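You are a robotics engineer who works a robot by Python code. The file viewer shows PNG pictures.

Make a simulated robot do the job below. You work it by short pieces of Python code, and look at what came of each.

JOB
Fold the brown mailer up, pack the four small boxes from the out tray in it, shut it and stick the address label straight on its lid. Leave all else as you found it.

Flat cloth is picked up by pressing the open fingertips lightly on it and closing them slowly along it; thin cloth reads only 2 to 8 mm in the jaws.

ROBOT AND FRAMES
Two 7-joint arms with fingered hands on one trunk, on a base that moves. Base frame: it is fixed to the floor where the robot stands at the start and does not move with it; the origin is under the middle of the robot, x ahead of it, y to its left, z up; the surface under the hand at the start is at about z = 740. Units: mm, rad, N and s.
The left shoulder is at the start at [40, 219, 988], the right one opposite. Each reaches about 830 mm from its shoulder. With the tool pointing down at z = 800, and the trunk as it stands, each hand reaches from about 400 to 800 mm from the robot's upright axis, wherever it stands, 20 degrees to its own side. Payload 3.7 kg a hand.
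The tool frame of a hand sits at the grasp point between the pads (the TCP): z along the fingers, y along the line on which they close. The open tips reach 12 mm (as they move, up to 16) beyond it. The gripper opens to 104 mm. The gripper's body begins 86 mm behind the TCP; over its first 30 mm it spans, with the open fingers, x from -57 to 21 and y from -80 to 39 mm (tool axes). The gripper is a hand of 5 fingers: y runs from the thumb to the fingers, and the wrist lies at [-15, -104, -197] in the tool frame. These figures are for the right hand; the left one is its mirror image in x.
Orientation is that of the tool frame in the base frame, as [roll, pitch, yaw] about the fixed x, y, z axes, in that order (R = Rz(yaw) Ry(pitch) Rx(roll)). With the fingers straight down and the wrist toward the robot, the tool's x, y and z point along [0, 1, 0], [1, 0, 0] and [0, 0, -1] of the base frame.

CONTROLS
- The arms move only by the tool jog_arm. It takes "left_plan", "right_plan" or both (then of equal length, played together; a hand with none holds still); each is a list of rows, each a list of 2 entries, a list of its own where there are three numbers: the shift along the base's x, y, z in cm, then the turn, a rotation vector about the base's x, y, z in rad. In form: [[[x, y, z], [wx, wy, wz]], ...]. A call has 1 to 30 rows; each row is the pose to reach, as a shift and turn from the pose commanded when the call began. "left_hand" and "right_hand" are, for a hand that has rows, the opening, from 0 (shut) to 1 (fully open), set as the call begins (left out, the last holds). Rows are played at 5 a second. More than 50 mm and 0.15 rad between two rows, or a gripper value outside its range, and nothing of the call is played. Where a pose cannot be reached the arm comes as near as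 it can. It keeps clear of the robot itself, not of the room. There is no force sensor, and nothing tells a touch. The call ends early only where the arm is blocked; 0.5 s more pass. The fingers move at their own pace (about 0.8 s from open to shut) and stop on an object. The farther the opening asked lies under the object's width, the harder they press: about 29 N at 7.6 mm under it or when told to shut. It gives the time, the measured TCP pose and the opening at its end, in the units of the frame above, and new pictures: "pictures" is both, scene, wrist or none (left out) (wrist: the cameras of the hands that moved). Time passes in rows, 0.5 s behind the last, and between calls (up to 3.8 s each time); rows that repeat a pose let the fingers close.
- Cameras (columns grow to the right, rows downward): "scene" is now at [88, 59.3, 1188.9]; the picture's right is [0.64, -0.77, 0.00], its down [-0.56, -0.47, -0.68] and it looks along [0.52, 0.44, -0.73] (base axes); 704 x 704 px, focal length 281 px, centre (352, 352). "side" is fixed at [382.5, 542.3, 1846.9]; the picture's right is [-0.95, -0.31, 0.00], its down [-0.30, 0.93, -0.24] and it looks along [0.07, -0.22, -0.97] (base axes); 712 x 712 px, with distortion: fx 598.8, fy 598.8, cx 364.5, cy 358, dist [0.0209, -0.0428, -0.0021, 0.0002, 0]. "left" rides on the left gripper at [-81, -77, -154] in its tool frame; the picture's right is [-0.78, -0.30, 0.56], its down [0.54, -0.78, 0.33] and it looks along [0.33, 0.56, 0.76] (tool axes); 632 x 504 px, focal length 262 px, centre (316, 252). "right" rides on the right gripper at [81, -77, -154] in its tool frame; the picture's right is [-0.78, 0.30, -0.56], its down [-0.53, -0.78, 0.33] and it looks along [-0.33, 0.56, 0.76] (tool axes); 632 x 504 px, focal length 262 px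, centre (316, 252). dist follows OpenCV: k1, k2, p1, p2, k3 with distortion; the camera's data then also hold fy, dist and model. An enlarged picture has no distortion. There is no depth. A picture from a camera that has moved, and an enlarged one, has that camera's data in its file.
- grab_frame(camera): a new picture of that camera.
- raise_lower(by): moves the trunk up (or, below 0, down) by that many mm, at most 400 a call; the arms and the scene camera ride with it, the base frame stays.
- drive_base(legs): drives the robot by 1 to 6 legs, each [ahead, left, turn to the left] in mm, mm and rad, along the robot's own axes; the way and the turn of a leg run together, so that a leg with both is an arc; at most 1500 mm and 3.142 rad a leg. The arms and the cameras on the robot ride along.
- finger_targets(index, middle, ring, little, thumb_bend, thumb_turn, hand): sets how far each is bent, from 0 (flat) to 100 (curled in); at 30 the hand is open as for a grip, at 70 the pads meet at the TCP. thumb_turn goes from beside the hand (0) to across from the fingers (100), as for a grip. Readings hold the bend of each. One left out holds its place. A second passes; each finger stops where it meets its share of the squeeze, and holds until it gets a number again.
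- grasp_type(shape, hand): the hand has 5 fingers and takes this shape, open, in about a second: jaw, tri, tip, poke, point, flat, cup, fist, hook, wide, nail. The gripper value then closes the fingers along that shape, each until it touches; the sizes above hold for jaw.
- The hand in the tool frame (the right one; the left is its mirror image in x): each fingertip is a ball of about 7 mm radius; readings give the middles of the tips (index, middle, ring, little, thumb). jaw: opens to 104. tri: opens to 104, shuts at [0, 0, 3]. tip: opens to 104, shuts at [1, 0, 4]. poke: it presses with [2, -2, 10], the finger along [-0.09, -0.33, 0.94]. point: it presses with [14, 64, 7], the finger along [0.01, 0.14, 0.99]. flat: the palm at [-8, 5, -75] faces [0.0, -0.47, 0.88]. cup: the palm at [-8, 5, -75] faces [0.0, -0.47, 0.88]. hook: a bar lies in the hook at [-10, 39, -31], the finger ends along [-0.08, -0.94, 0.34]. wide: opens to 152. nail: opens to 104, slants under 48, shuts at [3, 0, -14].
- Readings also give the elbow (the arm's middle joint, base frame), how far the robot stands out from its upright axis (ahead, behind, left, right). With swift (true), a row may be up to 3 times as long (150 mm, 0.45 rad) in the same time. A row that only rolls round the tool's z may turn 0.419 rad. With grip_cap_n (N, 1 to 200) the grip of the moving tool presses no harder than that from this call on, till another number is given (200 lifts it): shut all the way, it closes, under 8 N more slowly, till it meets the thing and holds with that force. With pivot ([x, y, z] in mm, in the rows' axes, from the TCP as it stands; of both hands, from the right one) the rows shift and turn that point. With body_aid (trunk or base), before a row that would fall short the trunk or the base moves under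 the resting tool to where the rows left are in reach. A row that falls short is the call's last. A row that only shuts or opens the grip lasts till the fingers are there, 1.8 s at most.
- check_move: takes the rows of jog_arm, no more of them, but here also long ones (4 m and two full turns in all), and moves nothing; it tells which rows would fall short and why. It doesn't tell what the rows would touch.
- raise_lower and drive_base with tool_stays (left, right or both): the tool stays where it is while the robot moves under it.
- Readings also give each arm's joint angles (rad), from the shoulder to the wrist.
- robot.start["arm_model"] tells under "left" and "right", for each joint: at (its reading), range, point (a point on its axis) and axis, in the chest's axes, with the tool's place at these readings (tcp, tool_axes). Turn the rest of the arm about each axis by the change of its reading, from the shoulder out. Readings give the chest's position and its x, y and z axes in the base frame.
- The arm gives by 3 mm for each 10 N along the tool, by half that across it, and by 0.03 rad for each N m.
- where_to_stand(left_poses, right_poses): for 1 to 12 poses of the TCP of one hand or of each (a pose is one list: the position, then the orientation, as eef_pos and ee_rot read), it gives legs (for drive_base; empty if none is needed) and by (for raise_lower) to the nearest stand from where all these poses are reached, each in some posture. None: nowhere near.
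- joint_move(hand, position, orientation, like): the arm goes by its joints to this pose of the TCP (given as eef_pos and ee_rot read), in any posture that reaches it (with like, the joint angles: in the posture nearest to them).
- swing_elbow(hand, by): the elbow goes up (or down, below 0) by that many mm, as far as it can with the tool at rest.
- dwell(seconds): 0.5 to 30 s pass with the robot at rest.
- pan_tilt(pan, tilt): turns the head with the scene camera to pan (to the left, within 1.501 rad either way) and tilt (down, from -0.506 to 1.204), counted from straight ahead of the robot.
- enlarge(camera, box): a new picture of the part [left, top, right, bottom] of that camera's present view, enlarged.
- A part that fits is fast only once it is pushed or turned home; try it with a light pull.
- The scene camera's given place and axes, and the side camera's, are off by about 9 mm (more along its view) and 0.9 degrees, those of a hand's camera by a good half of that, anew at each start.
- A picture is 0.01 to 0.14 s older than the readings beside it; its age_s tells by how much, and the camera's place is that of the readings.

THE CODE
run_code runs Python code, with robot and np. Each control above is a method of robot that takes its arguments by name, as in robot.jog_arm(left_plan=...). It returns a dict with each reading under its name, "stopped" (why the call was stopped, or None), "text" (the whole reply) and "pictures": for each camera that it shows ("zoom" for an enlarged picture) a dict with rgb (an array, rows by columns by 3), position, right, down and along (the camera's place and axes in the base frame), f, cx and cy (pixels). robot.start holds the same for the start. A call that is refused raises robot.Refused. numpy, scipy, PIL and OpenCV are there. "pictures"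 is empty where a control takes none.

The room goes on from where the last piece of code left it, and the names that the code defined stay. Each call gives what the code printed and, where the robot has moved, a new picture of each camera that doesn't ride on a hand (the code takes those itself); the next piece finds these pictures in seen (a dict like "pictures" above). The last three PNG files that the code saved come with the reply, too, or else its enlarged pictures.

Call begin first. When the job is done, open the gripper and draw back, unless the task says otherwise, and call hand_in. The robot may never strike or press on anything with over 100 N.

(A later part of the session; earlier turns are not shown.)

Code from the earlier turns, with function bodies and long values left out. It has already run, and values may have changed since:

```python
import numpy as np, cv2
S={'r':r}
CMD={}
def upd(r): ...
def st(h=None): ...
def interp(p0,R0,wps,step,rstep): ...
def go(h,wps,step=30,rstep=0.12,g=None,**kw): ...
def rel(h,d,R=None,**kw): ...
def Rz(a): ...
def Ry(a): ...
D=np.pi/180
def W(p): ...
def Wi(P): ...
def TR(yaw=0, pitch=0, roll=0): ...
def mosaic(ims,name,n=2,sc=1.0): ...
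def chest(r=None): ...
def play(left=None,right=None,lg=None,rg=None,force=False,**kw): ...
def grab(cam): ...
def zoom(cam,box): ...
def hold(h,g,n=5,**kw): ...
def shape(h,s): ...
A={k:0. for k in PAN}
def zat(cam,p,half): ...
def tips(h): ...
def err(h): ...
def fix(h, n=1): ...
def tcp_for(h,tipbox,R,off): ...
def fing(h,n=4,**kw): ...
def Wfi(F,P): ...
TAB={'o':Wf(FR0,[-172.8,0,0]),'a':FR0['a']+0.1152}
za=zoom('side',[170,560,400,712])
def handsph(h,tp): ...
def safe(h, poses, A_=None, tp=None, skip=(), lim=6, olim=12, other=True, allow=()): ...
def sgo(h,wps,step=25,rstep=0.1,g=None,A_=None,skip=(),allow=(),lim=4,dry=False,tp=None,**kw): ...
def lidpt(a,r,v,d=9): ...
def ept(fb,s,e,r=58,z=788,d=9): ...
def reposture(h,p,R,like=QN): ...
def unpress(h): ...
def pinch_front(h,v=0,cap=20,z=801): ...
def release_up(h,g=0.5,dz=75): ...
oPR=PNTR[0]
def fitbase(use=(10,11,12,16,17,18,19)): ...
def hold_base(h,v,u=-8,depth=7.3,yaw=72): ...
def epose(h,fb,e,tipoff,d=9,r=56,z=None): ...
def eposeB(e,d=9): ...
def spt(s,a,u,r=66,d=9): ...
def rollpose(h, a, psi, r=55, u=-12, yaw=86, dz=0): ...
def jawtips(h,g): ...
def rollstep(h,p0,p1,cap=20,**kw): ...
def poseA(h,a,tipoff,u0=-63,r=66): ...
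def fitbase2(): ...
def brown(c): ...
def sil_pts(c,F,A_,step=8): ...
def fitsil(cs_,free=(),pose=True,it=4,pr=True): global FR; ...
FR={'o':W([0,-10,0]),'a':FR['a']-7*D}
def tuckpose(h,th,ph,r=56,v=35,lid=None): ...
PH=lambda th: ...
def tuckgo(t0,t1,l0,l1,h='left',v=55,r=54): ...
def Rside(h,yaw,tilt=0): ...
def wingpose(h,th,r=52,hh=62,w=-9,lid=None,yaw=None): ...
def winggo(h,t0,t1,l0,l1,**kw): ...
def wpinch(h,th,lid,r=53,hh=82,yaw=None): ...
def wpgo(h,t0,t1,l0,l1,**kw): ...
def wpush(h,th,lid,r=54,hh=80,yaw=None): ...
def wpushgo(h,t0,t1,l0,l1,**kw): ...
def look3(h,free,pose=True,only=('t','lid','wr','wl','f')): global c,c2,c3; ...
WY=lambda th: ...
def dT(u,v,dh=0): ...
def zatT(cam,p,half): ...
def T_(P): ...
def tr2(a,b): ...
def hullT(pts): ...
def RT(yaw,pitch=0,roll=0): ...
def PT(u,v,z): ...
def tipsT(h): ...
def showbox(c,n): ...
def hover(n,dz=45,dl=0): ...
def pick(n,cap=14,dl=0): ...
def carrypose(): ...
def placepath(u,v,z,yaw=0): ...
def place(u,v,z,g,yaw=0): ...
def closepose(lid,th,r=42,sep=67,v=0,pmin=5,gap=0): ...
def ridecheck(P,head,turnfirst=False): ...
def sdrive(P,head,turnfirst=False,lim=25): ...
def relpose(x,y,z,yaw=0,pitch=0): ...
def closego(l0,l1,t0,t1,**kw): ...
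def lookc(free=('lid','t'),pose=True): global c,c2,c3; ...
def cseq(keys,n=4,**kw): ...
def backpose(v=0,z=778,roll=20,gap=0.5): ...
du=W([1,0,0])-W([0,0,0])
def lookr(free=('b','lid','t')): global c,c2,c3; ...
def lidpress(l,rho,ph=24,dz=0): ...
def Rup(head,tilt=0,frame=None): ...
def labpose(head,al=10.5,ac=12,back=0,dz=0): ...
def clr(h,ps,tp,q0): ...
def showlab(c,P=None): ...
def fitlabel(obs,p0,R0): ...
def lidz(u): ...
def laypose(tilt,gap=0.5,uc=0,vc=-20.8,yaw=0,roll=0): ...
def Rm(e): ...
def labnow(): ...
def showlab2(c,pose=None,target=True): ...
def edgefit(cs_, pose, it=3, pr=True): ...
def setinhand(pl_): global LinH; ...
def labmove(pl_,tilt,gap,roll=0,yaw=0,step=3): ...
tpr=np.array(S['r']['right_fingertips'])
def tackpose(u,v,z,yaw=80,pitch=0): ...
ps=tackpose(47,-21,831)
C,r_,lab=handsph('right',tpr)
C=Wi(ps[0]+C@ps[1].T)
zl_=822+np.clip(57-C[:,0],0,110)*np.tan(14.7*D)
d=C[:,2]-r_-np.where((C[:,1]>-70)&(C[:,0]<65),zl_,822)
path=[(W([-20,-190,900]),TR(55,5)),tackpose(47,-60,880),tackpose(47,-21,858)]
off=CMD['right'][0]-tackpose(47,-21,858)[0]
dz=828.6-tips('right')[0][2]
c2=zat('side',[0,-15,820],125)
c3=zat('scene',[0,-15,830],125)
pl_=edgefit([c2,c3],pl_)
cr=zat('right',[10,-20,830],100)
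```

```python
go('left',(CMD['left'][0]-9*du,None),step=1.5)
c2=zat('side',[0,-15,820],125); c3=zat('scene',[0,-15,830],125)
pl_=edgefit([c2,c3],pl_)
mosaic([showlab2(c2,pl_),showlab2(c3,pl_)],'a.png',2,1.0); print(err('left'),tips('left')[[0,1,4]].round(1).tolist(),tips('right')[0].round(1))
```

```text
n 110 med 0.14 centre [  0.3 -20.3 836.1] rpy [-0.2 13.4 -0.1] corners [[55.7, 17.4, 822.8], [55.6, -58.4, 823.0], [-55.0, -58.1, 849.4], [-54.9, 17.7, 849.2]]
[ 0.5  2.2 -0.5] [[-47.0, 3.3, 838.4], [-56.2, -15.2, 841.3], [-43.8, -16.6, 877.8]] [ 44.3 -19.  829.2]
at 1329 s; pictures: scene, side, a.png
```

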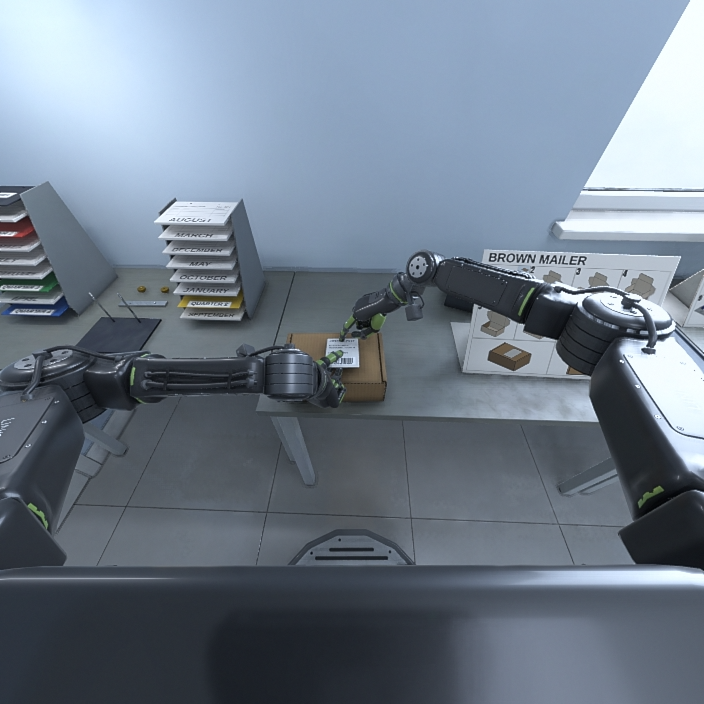

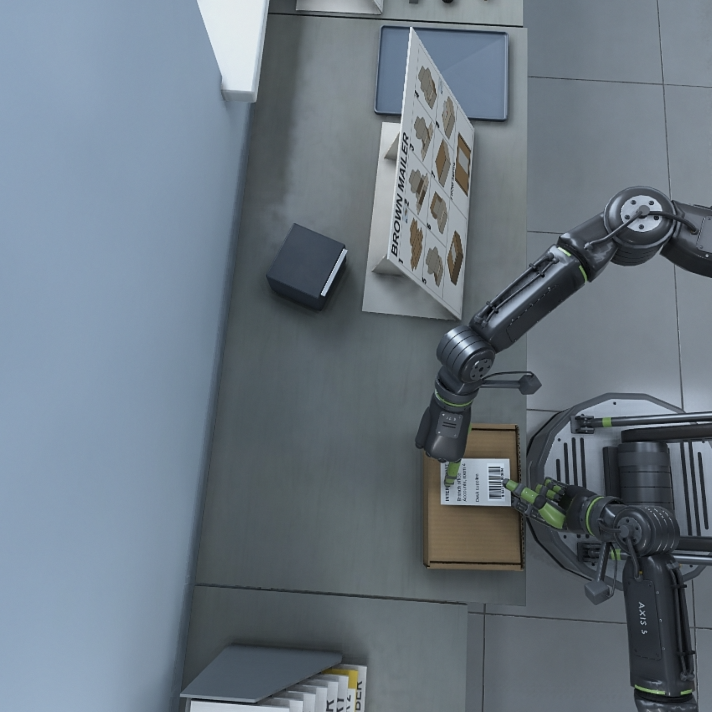

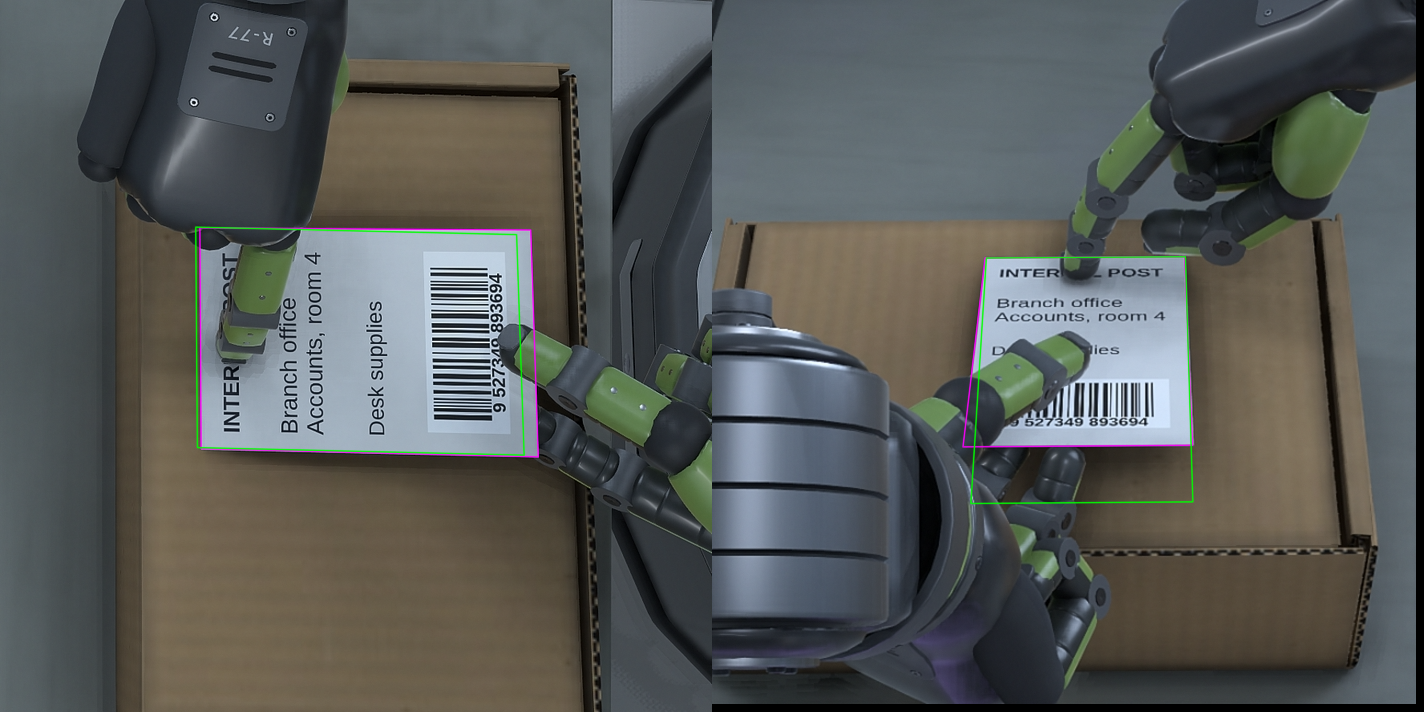

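```python
pl0=CMD['left']; pr0=CMD['right']
Ll=[(pl0[0]-du*s-np.array([0,0,min(4,s*0.35)]),pl0[1]) for s in np.arange(1.5,27,1.5)]
Lr=[(pr0[0]-np.array([0,0,min(1.5,s*0.1)]),pr0[1]) for s in np.arange(1.5,27,1.5)]
play(left=Ll,right=Lr)
c2=zat('side',[0,-15,820],125); c3=zat('scene',[0,-15,830],125)
pl_=edgefit([c2,c3],(W([-1,-20.5,822.5]),Rz(FR['a'])))
cr=zat('right',[10,-20,830],100)
mosaic([showlab2(c2,pl_),showlab2(c3,pl_),cr['rgb']],'a.png',3,0.85); print(err('left'),tips('left')[[0,1,4]].round(1).tolist(),tips('right')[0].round(1),err('right'))
```

```text
n 114 med 0.15 centre [ -1.8 -21.8 821.1] rpy [-0.3 -1.8  0.3] corners [[54.8, 16.5, 822.7], [55.2, -59.3, 823.1], [-58.4, -60.0, 819.6], [-58.9, 15.8, 819.1]]
[1.8 1.3 0.1] [[-71.3, 2.5, 835.0], [-80.4, -16.0, 837.9], [-68.0, -17.5, 874.4]] [ 45.5 -20.2 829. ] [-0.2  0.4  0.8]
at 1332 s; pictures: scene, side, a.png
```

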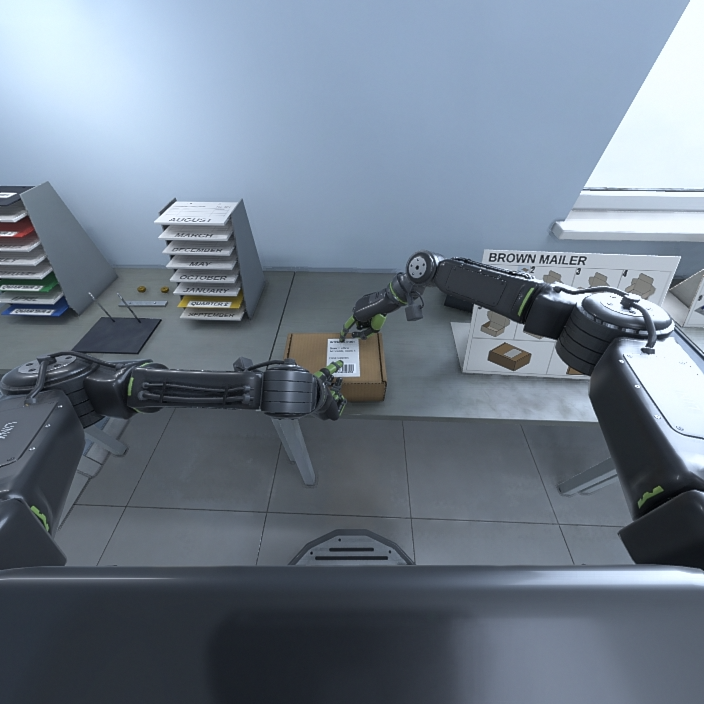

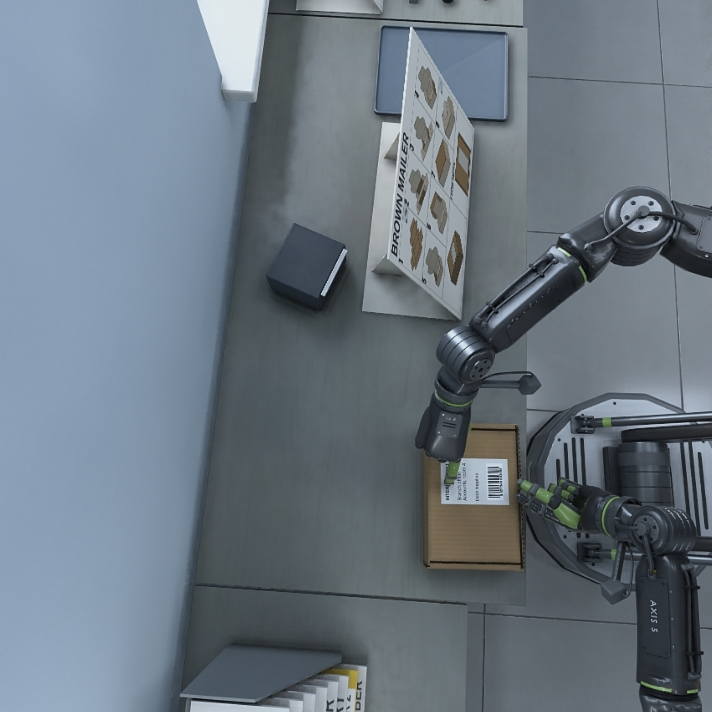

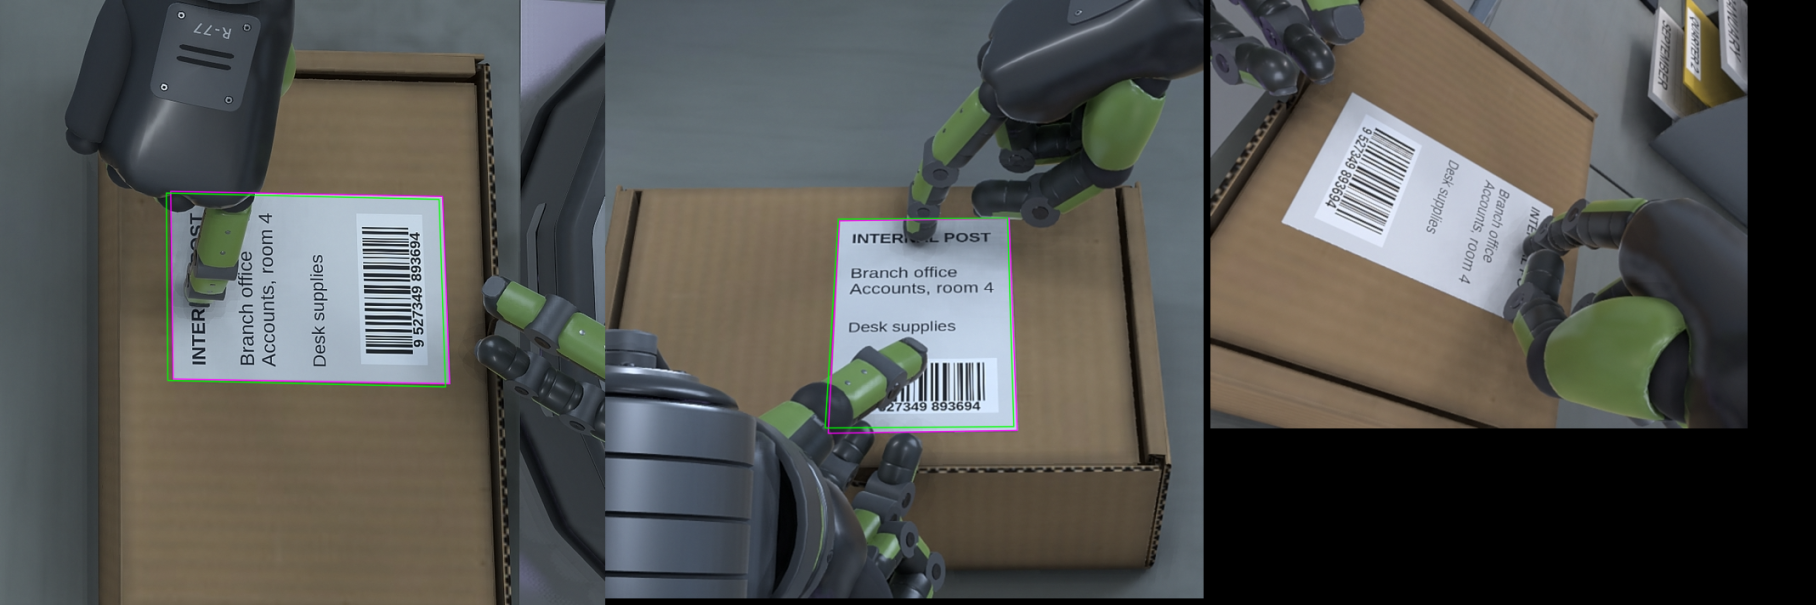

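```python
A.update(lid=91.6)
sgo('left',[(CMD['left'][0]-du*15+[0,0,25],None),(W([-70,120,900]),None),(W([-70,200,910]),None)],step=18,lim=-1)
zlab=lambda u: 821.1+(u+1.8)*0.0314
def pressat(u,v,depth=5.5,n=4):
    up=lambda uu,vv,z: (tackpose(uu,vv,z)[0]+off,CMD['right'][1])
    cur=tips('right')[0]; p0=CMD['right'][0].copy(); p0[2]=up(u,v,zlab(u)+16)[0][2]
    L=interp(*CMD['right'],[(p0,None),up(u,v,zlab(u)+16)],14,0.1)
    L+=interp(*L[-1],[up(u,v,zlab(u)+7-depth)],4,0.1); L+=[L[-1]]*n
    play(right=L); print((u,v),'tip',tips('right')[0].round(1),'err',err('right'))
for u,v in [(45,-21),(0,-22)]: pressat(u,v)
rel('right',[0,0,25],step=8)
c2=zat('side',[0,-15,820],125); c3=zat('scene',[0,-15,830],125)
pl_=edgefit([c2,c3],pl_)
mosaic([showlab2(c2,pl_),showlab2(c3,pl_)],'a.png',2,1.0)
```

```text
(45, -21) tip [ 46.2 -19.8 825.6] err [0.4 0.2 1.2]
(0, -22) tip [  0.8 -20.2 823.7] err [-0.2  0.8  0.7]
n 114 med 0.15 centre [ -1.8 -21.8 821.1] rpy [-0.2 -1.7  0.4] corners [[54.7, 16.5, 822.7], [55.3, -59.3, 822.9], [-58.4, -60.1, 819.5], [-58.9, 15.7, 819.2]]
at 1343 s; pictures: scene, side, a.png
```

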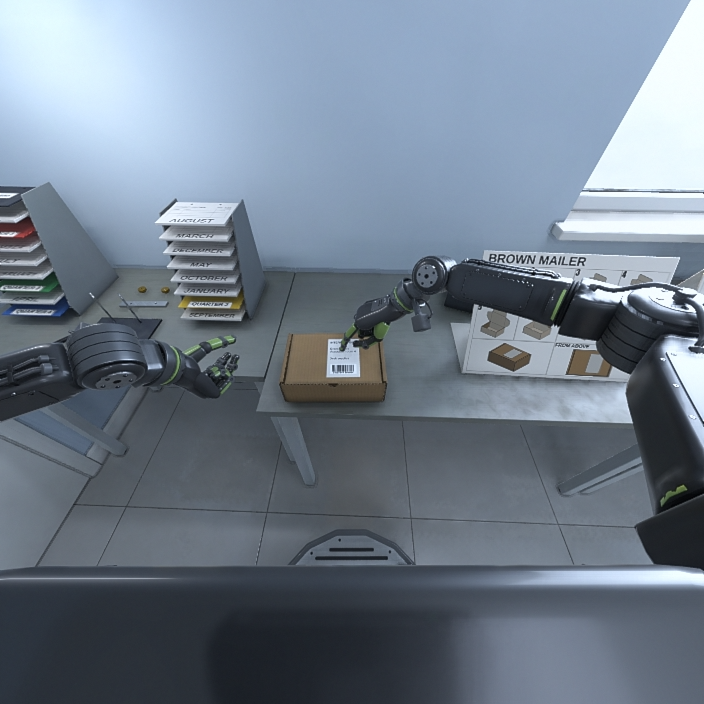

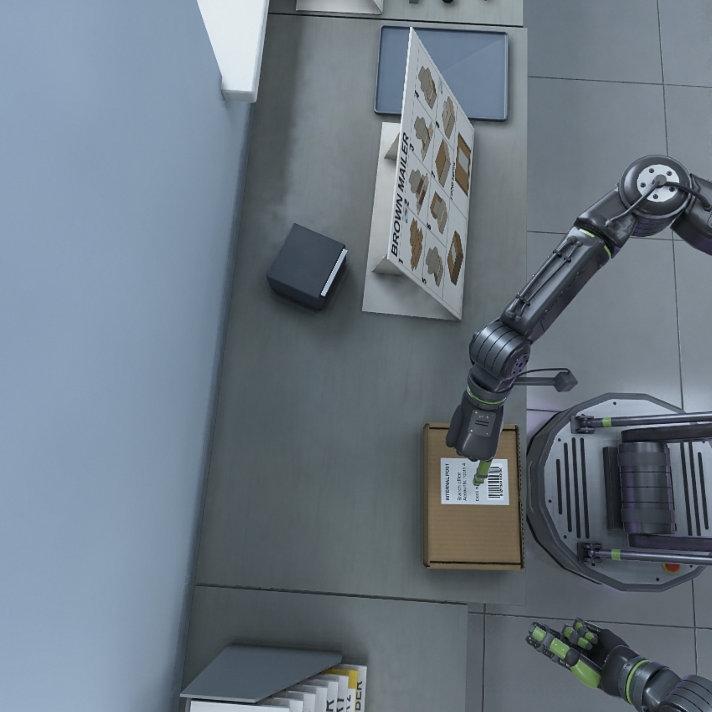

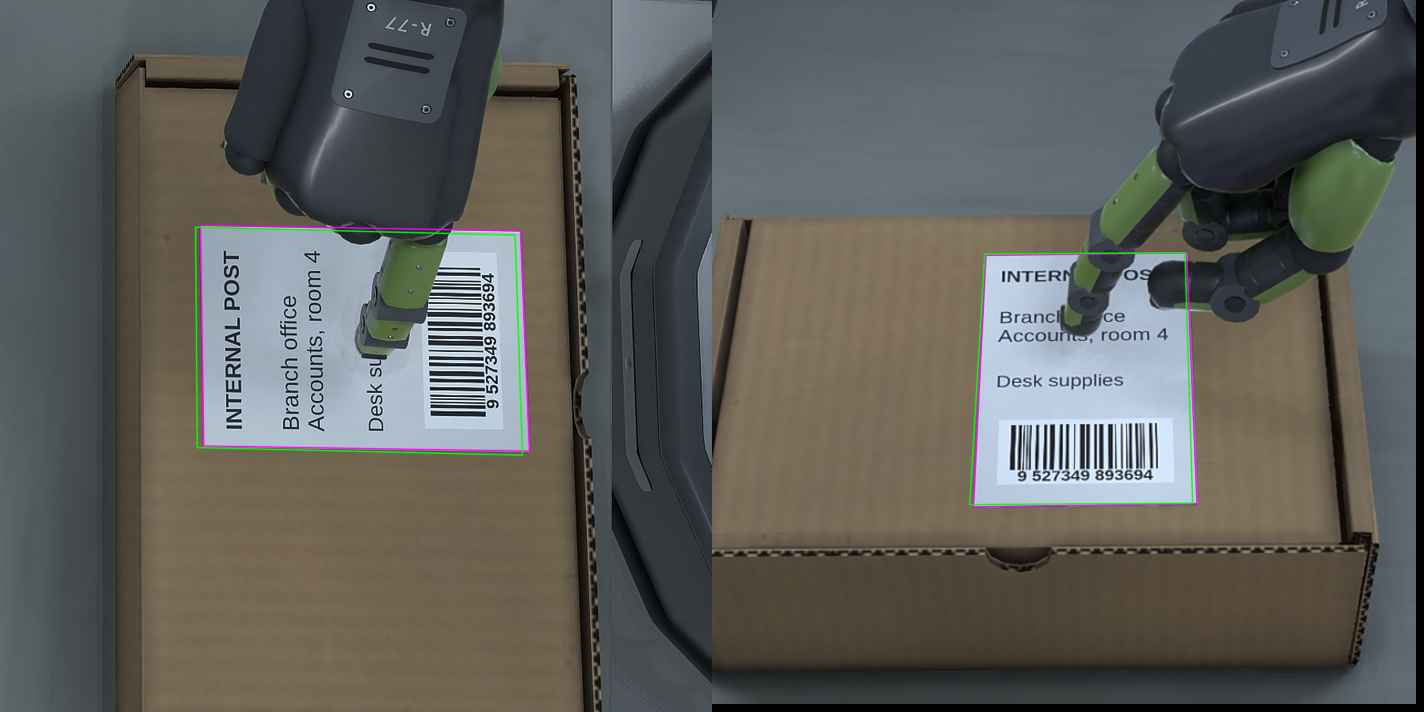

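```python
pressat(0,-22,depth=5.5,n=2)
for i in range(4):
    rel('right',[0,0,-2],step=2); e=err('right'); print(e,tips('right')[0].round(1),np.round(S['r']['right_fingertips'][0],1))
    if e[2]>4.5: break
c3=zat('scene',[0,-15,830],70); c4=zat('left',[0,-15,825],110)
mosaic([c3['rgb'],c4['rgb']],'a.png',2,1.0)
```

```text
(0, -22) tip [  1.  -21.  825.4] err [ 0.1 -0.   2.3]
[ 1.6 -0.5  2.1] [  1.4 -20.5 823.7] [14.8 63.9  0. ]
[-0.4  0.6  4.8] [  0.4 -20.5 825.4] [13.7 63.  -0.6]
at 1346 s; pictures: scene, side, a.png
```

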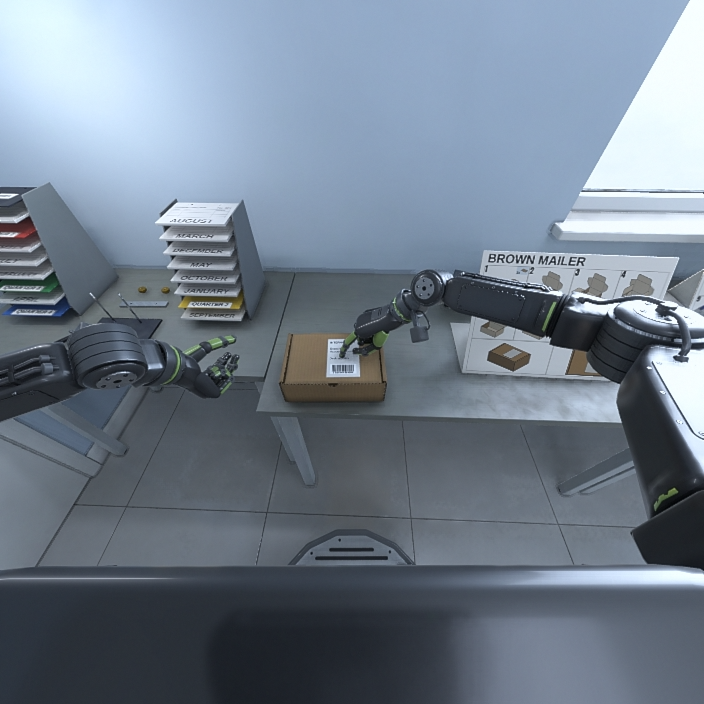

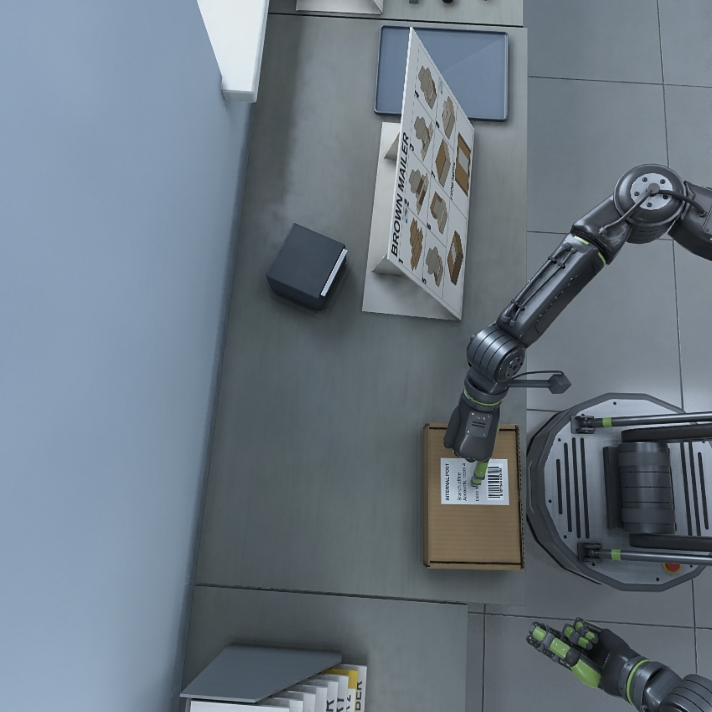

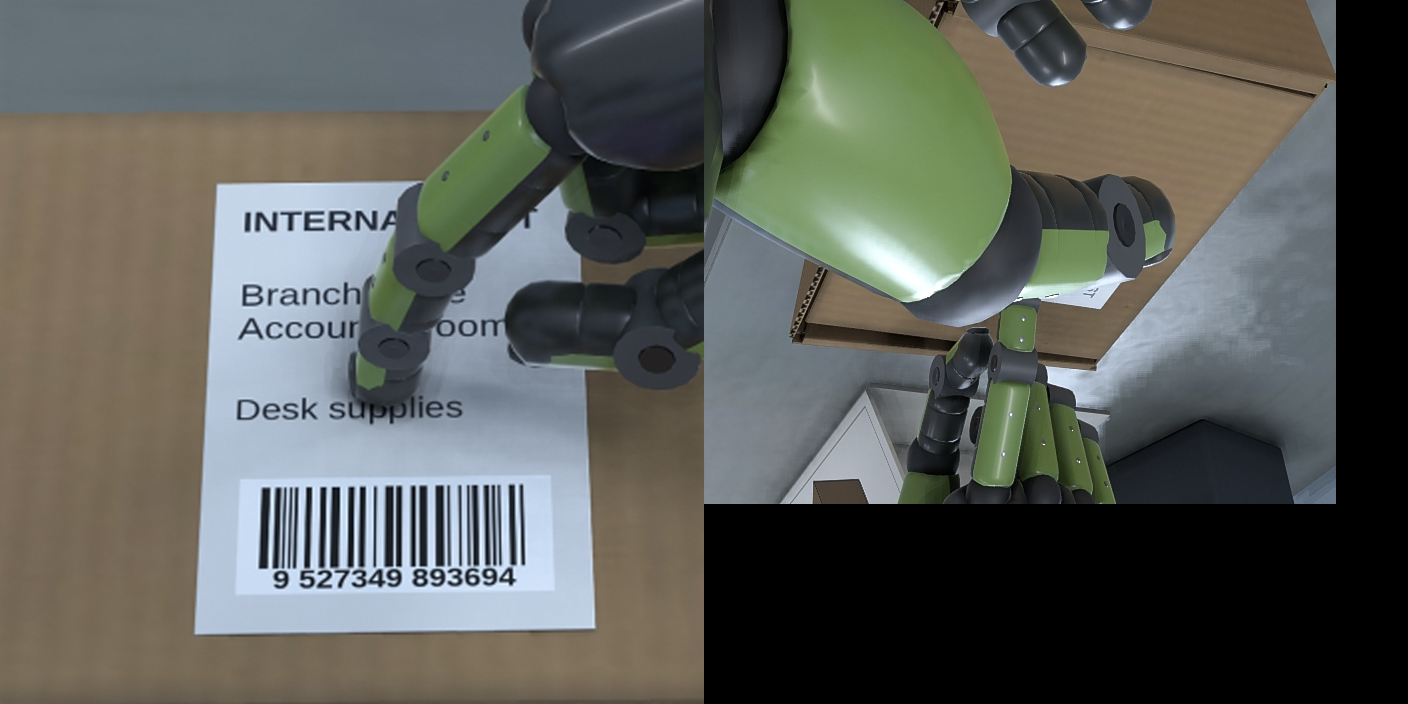

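```python
hold('right',None,n=5) if False else play(right=[CMD['right']]*5)
for u in (44,20,-2,-25,-47):
    for v in ((5,-22,-49) if u in (44,-2,-47) else (-36,-8)):
        pressat(u,v,depth=9.5,n=4)
rel('right',[0,0,30],step=8)
c2=zat('side',[0,-15,820],125); c3=zat('scene',[0,-15,830],125)
fitsil([c2,c3]); pl_=edgefit([c2,c3],pl_)
mosaic([showlab2(c2,pl_),showlab2(c3,pl_)],'a.png',2,1.0)
```

```text
(44, 5) tip [ 46.5   4.8 827.3] err [ 2.  -1.3  5.7]
(44, -22) tip [ 44.3 -22.  826.6] err [-0.3 -1.1  5. ]
(44, -49) tip [ 46.1 -48.5 826.3] err [ 1.6 -0.6  4.8]
(20, -36) tip [ 19.6 -35.8 825.8] err [-1.  -0.9  4.5]
(20, -8) tip [ 22.1  -7.4 824.6] err [ 1.7 -0.2  3.9]
(-2, 5) tip [ -2.    5.  826.2] err [-0.3 -0.9  4.9]
(-2, -22) tip [  0.7 -21.1 824.1] err [ 2.3 -0.4  3.8]
(-2, -49) tip [ -0.1 -48.7 825.7] err [ 1.8 -1.1  5.4]
(-25, -36) tip [-22.8 -35.1 824. ] err [ 1.4 -0.3  3.5]
(-25, -8) tip [-24.9  -7.2 824.2] err [-0.2 -0.4  5.2]
(-47, 5) tip [-46.    5.1 822.7] err [ 0.7 -1.2  4.5]
(-47, -22) tip [-45.6 -20.3 822.6] err [1.1 0.5 4.4]
(-47, -49) tip [-45.8 -48.5 823.5] err [ 1.1 -0.7  5.3]
moved [-0.   0.2] 0.2 {} med res 0.4 inl 0.66 TAB [106.8  17.8] 2.6
n 117 med 0.15 centre [ -1.8 -21.8 821.1] rpy [-0.3 -1.7  0.3] corners [[54.9, 16.4, 822.6], [55.2, -59.4, 823.0], [-58.5, -59.9, 819.6], [-58.8, 15.9, 819.1]]
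at 1387 s; pictures: scene, side, a.png
```

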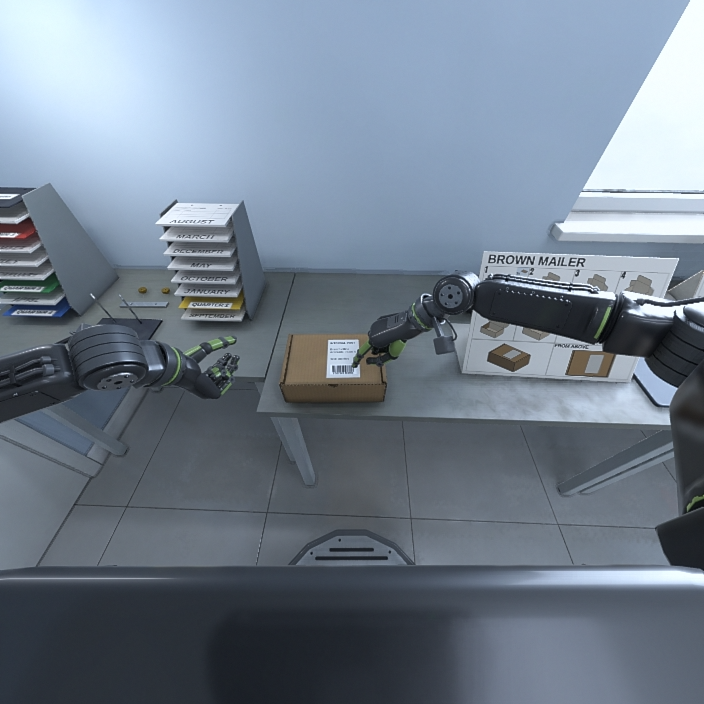

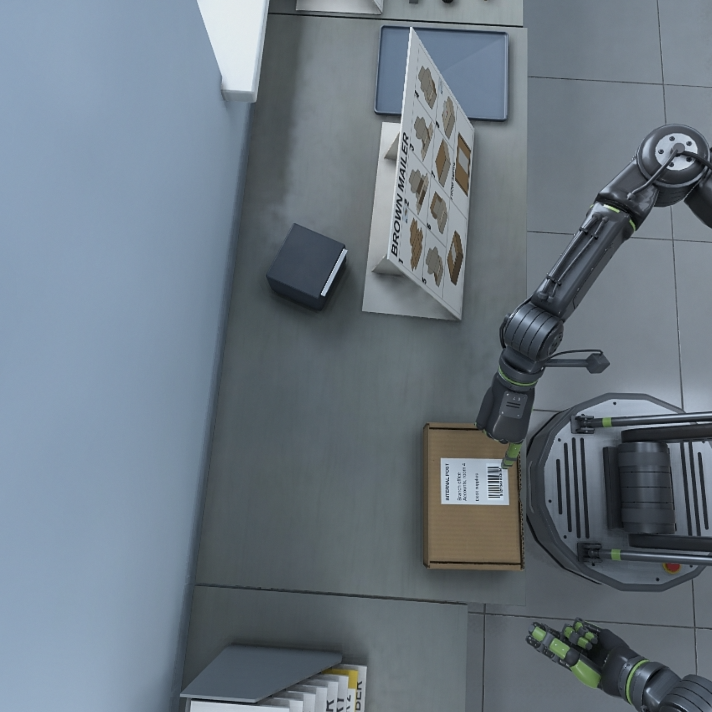

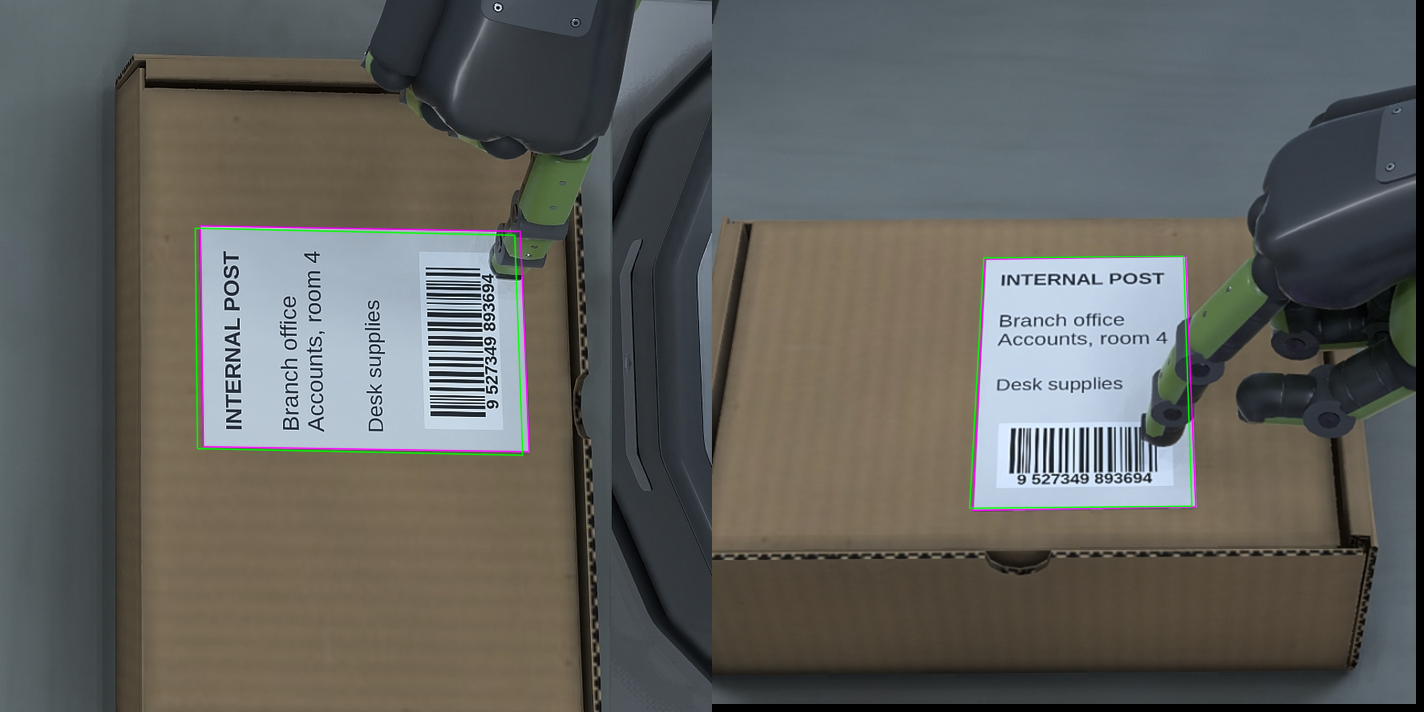

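```python
pressat(-14,-22,depth=4.5,n=2)
go('right',(CMD['right'][0]+du*12+[0,0,0.4],None),step=2); print(tips('right')[0].round(1),err('right'))
rel('right',[0,0,35],step=8)
sgo('right',[(W([-30,-170,900]),TR(55,5))])
c2=zat('side',[0,0,820],150); c3=zat('scene',[0,0,810],160)
fitsil([c2]); pl_=edgefit([c2,c3],pl_)
mosaic([showlab2(c2,pl_),c3['rgb']],'a.png',2,1.0)
```

```text
(-14, -22) tip [-13.6 -21.2 826.4] err [-0.2 -0.4  3.1]
[ -2.  -21.1 825.4] [-0.9 -1.2  1.4]
moved [-0.1  0.1] -0.1 {} med res 0.3 inl 0.99 TAB [106.7  17.9] 2.5
n 128 med 0.10 centre [ -1.6 -21.9 821.1] rpy [-0.1 -1.7  0.4] corners [[55.0, 16.4, 822.7], [55.4, -59.4, 822.9], [-58.2, -60.2, 819.5], [-58.7, 15.6, 819.4]]
at 1394 s; pictures: scene, side, a.png
```

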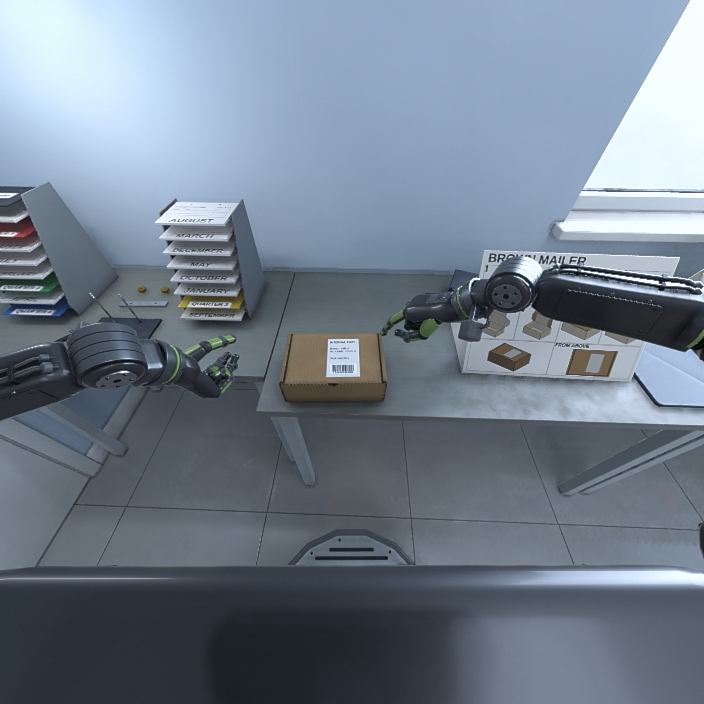

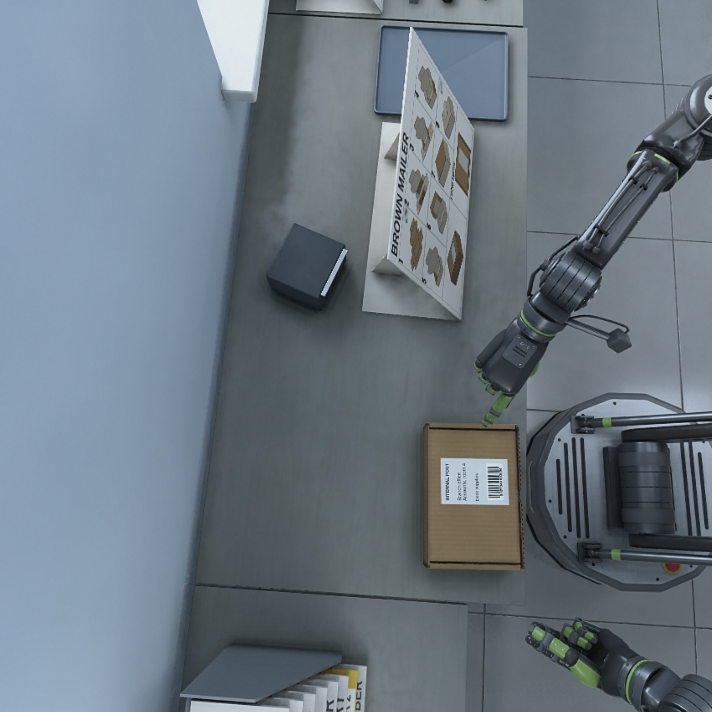

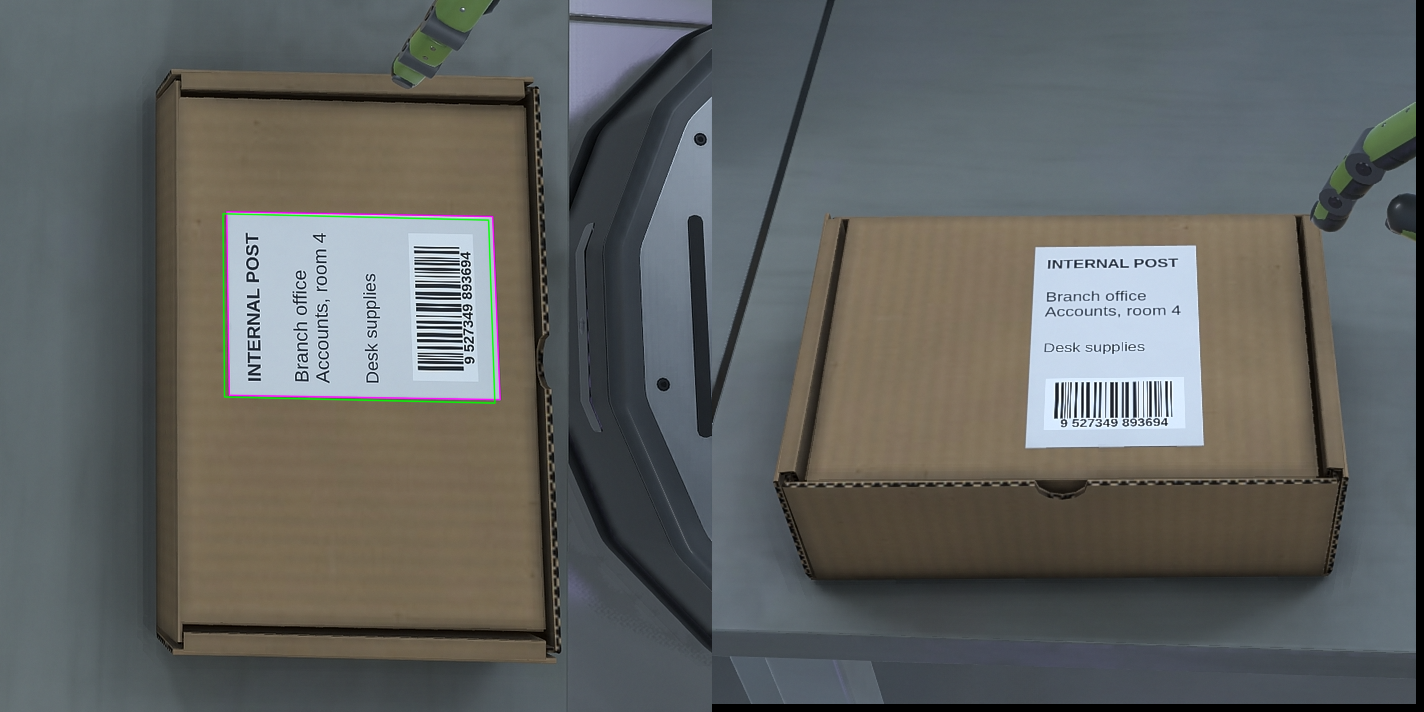

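```python
print(FR, TAB if not callable(TAB) else 'fn')
r=robot.dwell(seconds=0.5)
print(r['text'])
```

```text
{'o': array([216. , 470.2,   0. ]), 'a': np.float64(0.28481073614482366)} {'o': array([116.7, 427.2,   0. ]), 'a': 0.24176164193112062}
time_s: 1394.9
left_eef_pos: [94.5, 642.0, 910.6]
left_ee_rot: [-1.925, 0.024, -1.752]
left_grip_width: 29.3
left_shape: fingers
left_bend: [70.0, 71.0, 100.0, 100.0, 51.0, 100.0]
left_fingertips: [[-8.6, 5.7, 4.8], [12.0, 2.5, 3.8], [25.3, -4.7, -65.0], [36.0, -4.6, -70.0], [6.8, -35.8, 2.2]]
left_joint angles: [1.3, 1.335, -1.491, 2.32, 1.051, -1.011, -2.505]
left_elbow: [-288.5, 827.4, 1109.2]
right_eef_pos: [235.6, 296.3, 899.7]
right_ee_rot: [3.056, 0.003, 2.821]
right_grip_width: 0.0
right_shape: point
right_bend: [29.0, 100.0, 100.0, 100.0, 99.0, 87.0]
right_fingertips: [[14.5, 63.3, -0.5], [-9.8, -7.1, -57.1], [-25.5, -9.9, -63.3], [-37.4, -9.6, -66.9], [18.2, 31.3, -27.0]]
right_joint angles: [1.635, 0.922, -1.791, 1.868, 1.585, -0.665, -0.045]
right_elbow: [91.5, -87.1, 1140.3]
trunk travel left (down, up): [-368.0, 103.0]
robot x, y, heading: [-272.0, 288.2, 0.283]
stands out: [551.0, 364.0, 589.0, 530.0]
chest position: [-271.8, 287.6, 1129.8]
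chest axes: [[0.9613, 0.2755, -0.0014], [-0.2755, 0.9613, -0.0004], [0.0013, 0.0008, 1.0]]
head pan, tilt: [0.0, 0.85]
at 1395 s; pictures: scene, side
```

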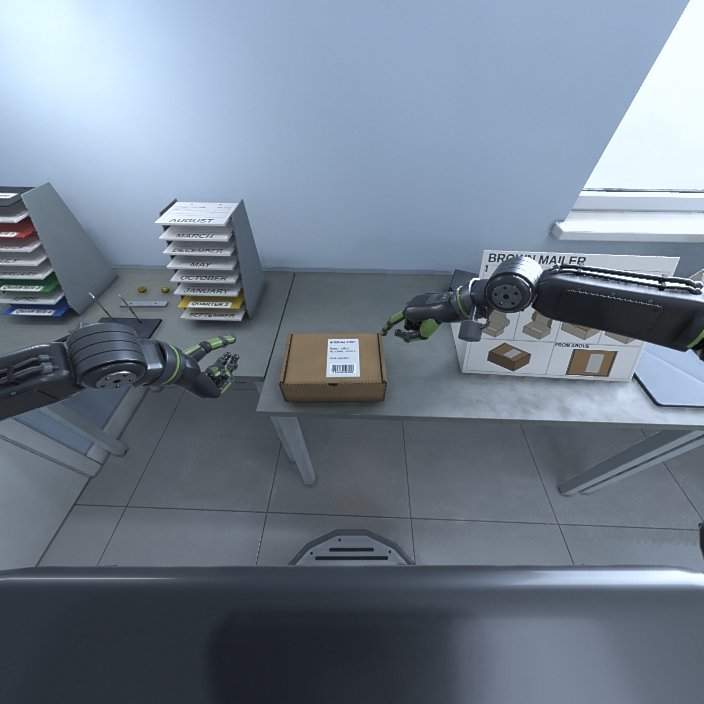

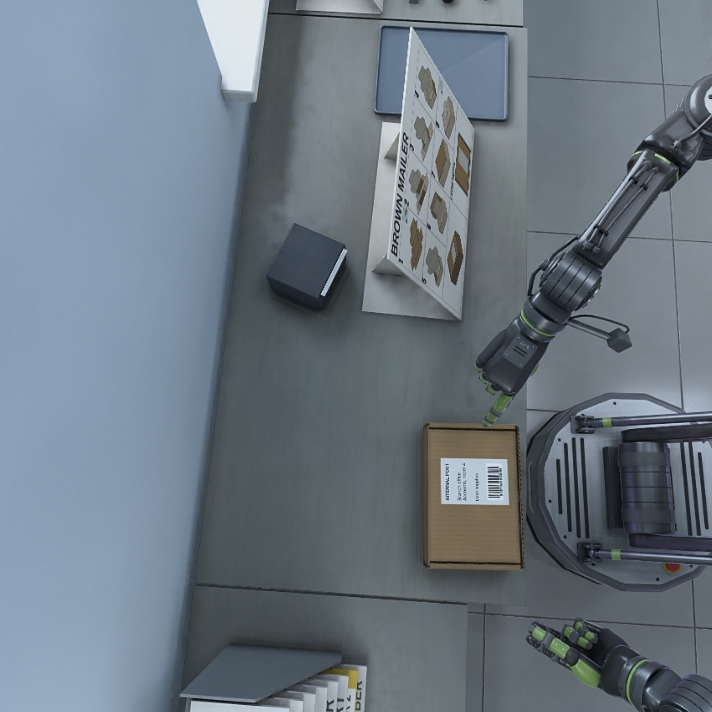

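```python
print('TAB now',Wfi(TAB,chest()[0]).round(0))
sdrive(W([-720,-40,0]),FR['a'])
print('TAB now',Wfi(TAB,chest()[0]).round(0))
st()
r=S['r']; print(r['stopped'])
```

```text
TAB now [-410.  -42. 1130.]
ride: [('ir', 76, 'Rtip0'), ('rr', 76, 'Rtip0'), ('sr', 76, 'Rtip0')]
robot at [-719.8  -41.1 1129.7] -0.05826677316873812
TAB now [-611.  -54. 1130.]
left pos [-99.1 585.5 910.3] err [0. 0. 0.] rerr [0.0, 0.0, 0.0] w 29.3 q [1.3, 1.333, -1.491, 2.318, 1.051, -1.011, -2.506] elb [-483.2, 764.4, 1106.5]
right pos [ 42.7 241.2 898.8] err [0. 0. 0.] rerr [0.0, 0.0, 0.0] w 0.0 q [1.634, 0.92, -1.791, 1.866, 1.585, -0.665, -0.047] elb [-96.9, -143.5, 1138.4]
None
at 1397 s; pictures: scene, side
```

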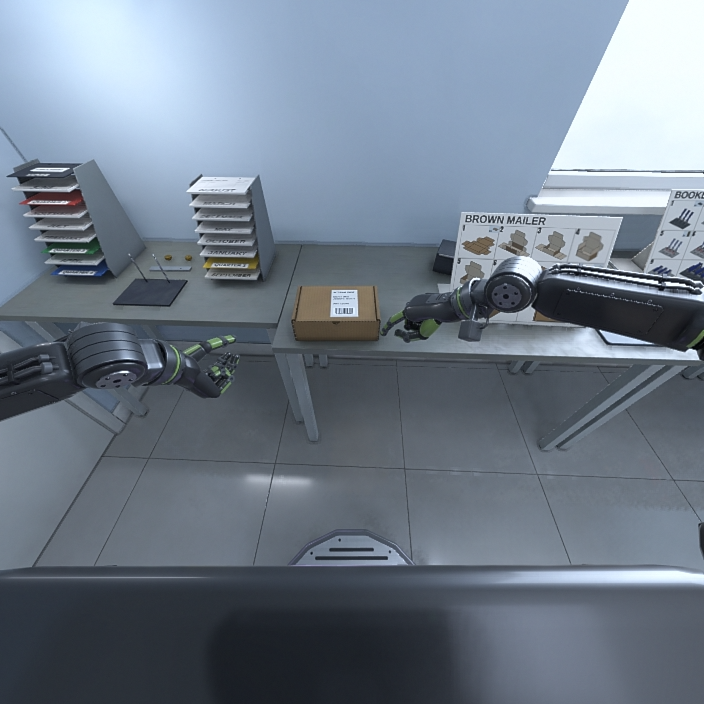

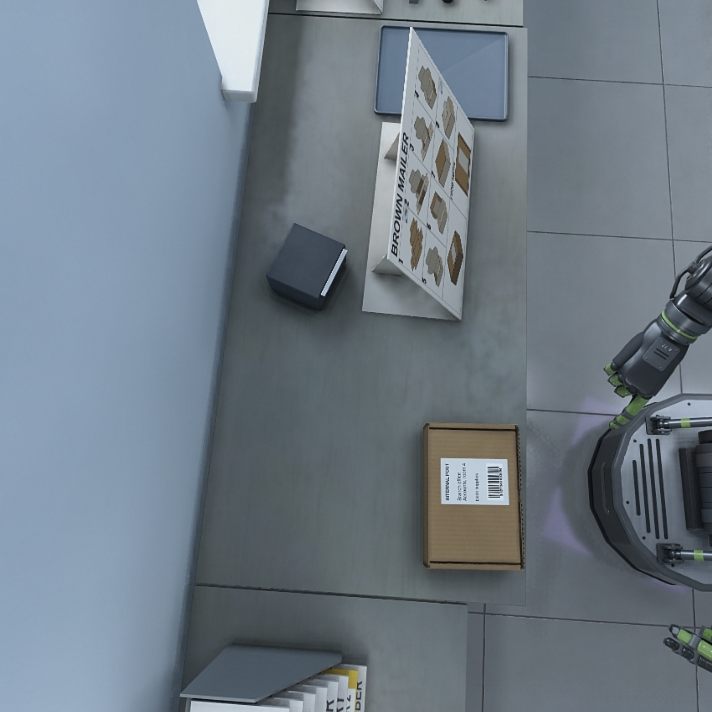

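```python
shape('right','jaw'); shape('left','jaw')
r=upd(robot.dwell(seconds=10))
print(r['left_grip_width'],r['right_grip_width'],r['left_shape'] if 'left_shape' in r else '',r['stopped'])
z1=zat('side',[0,0,820],150); z2=zat('scene',[0,0,800],150)
mosaic([z1,z2],'f1.png',n=2)
za2=zoom('side',[170,560,400,712]); zc2=zoom('side',[350,10,530,330])
mosaic([za,za2],'f2.png',n=2)
s0=robot.start['pictures']['side']['rgb']; s1=grab('side')['rgb']
mosaic([s0,s1],'f3.png',n=2)
```

```text
96.6 98.2 jaw None
at 1412 s; pictures: scene, side, f1.png, f2.png, f3.png
```

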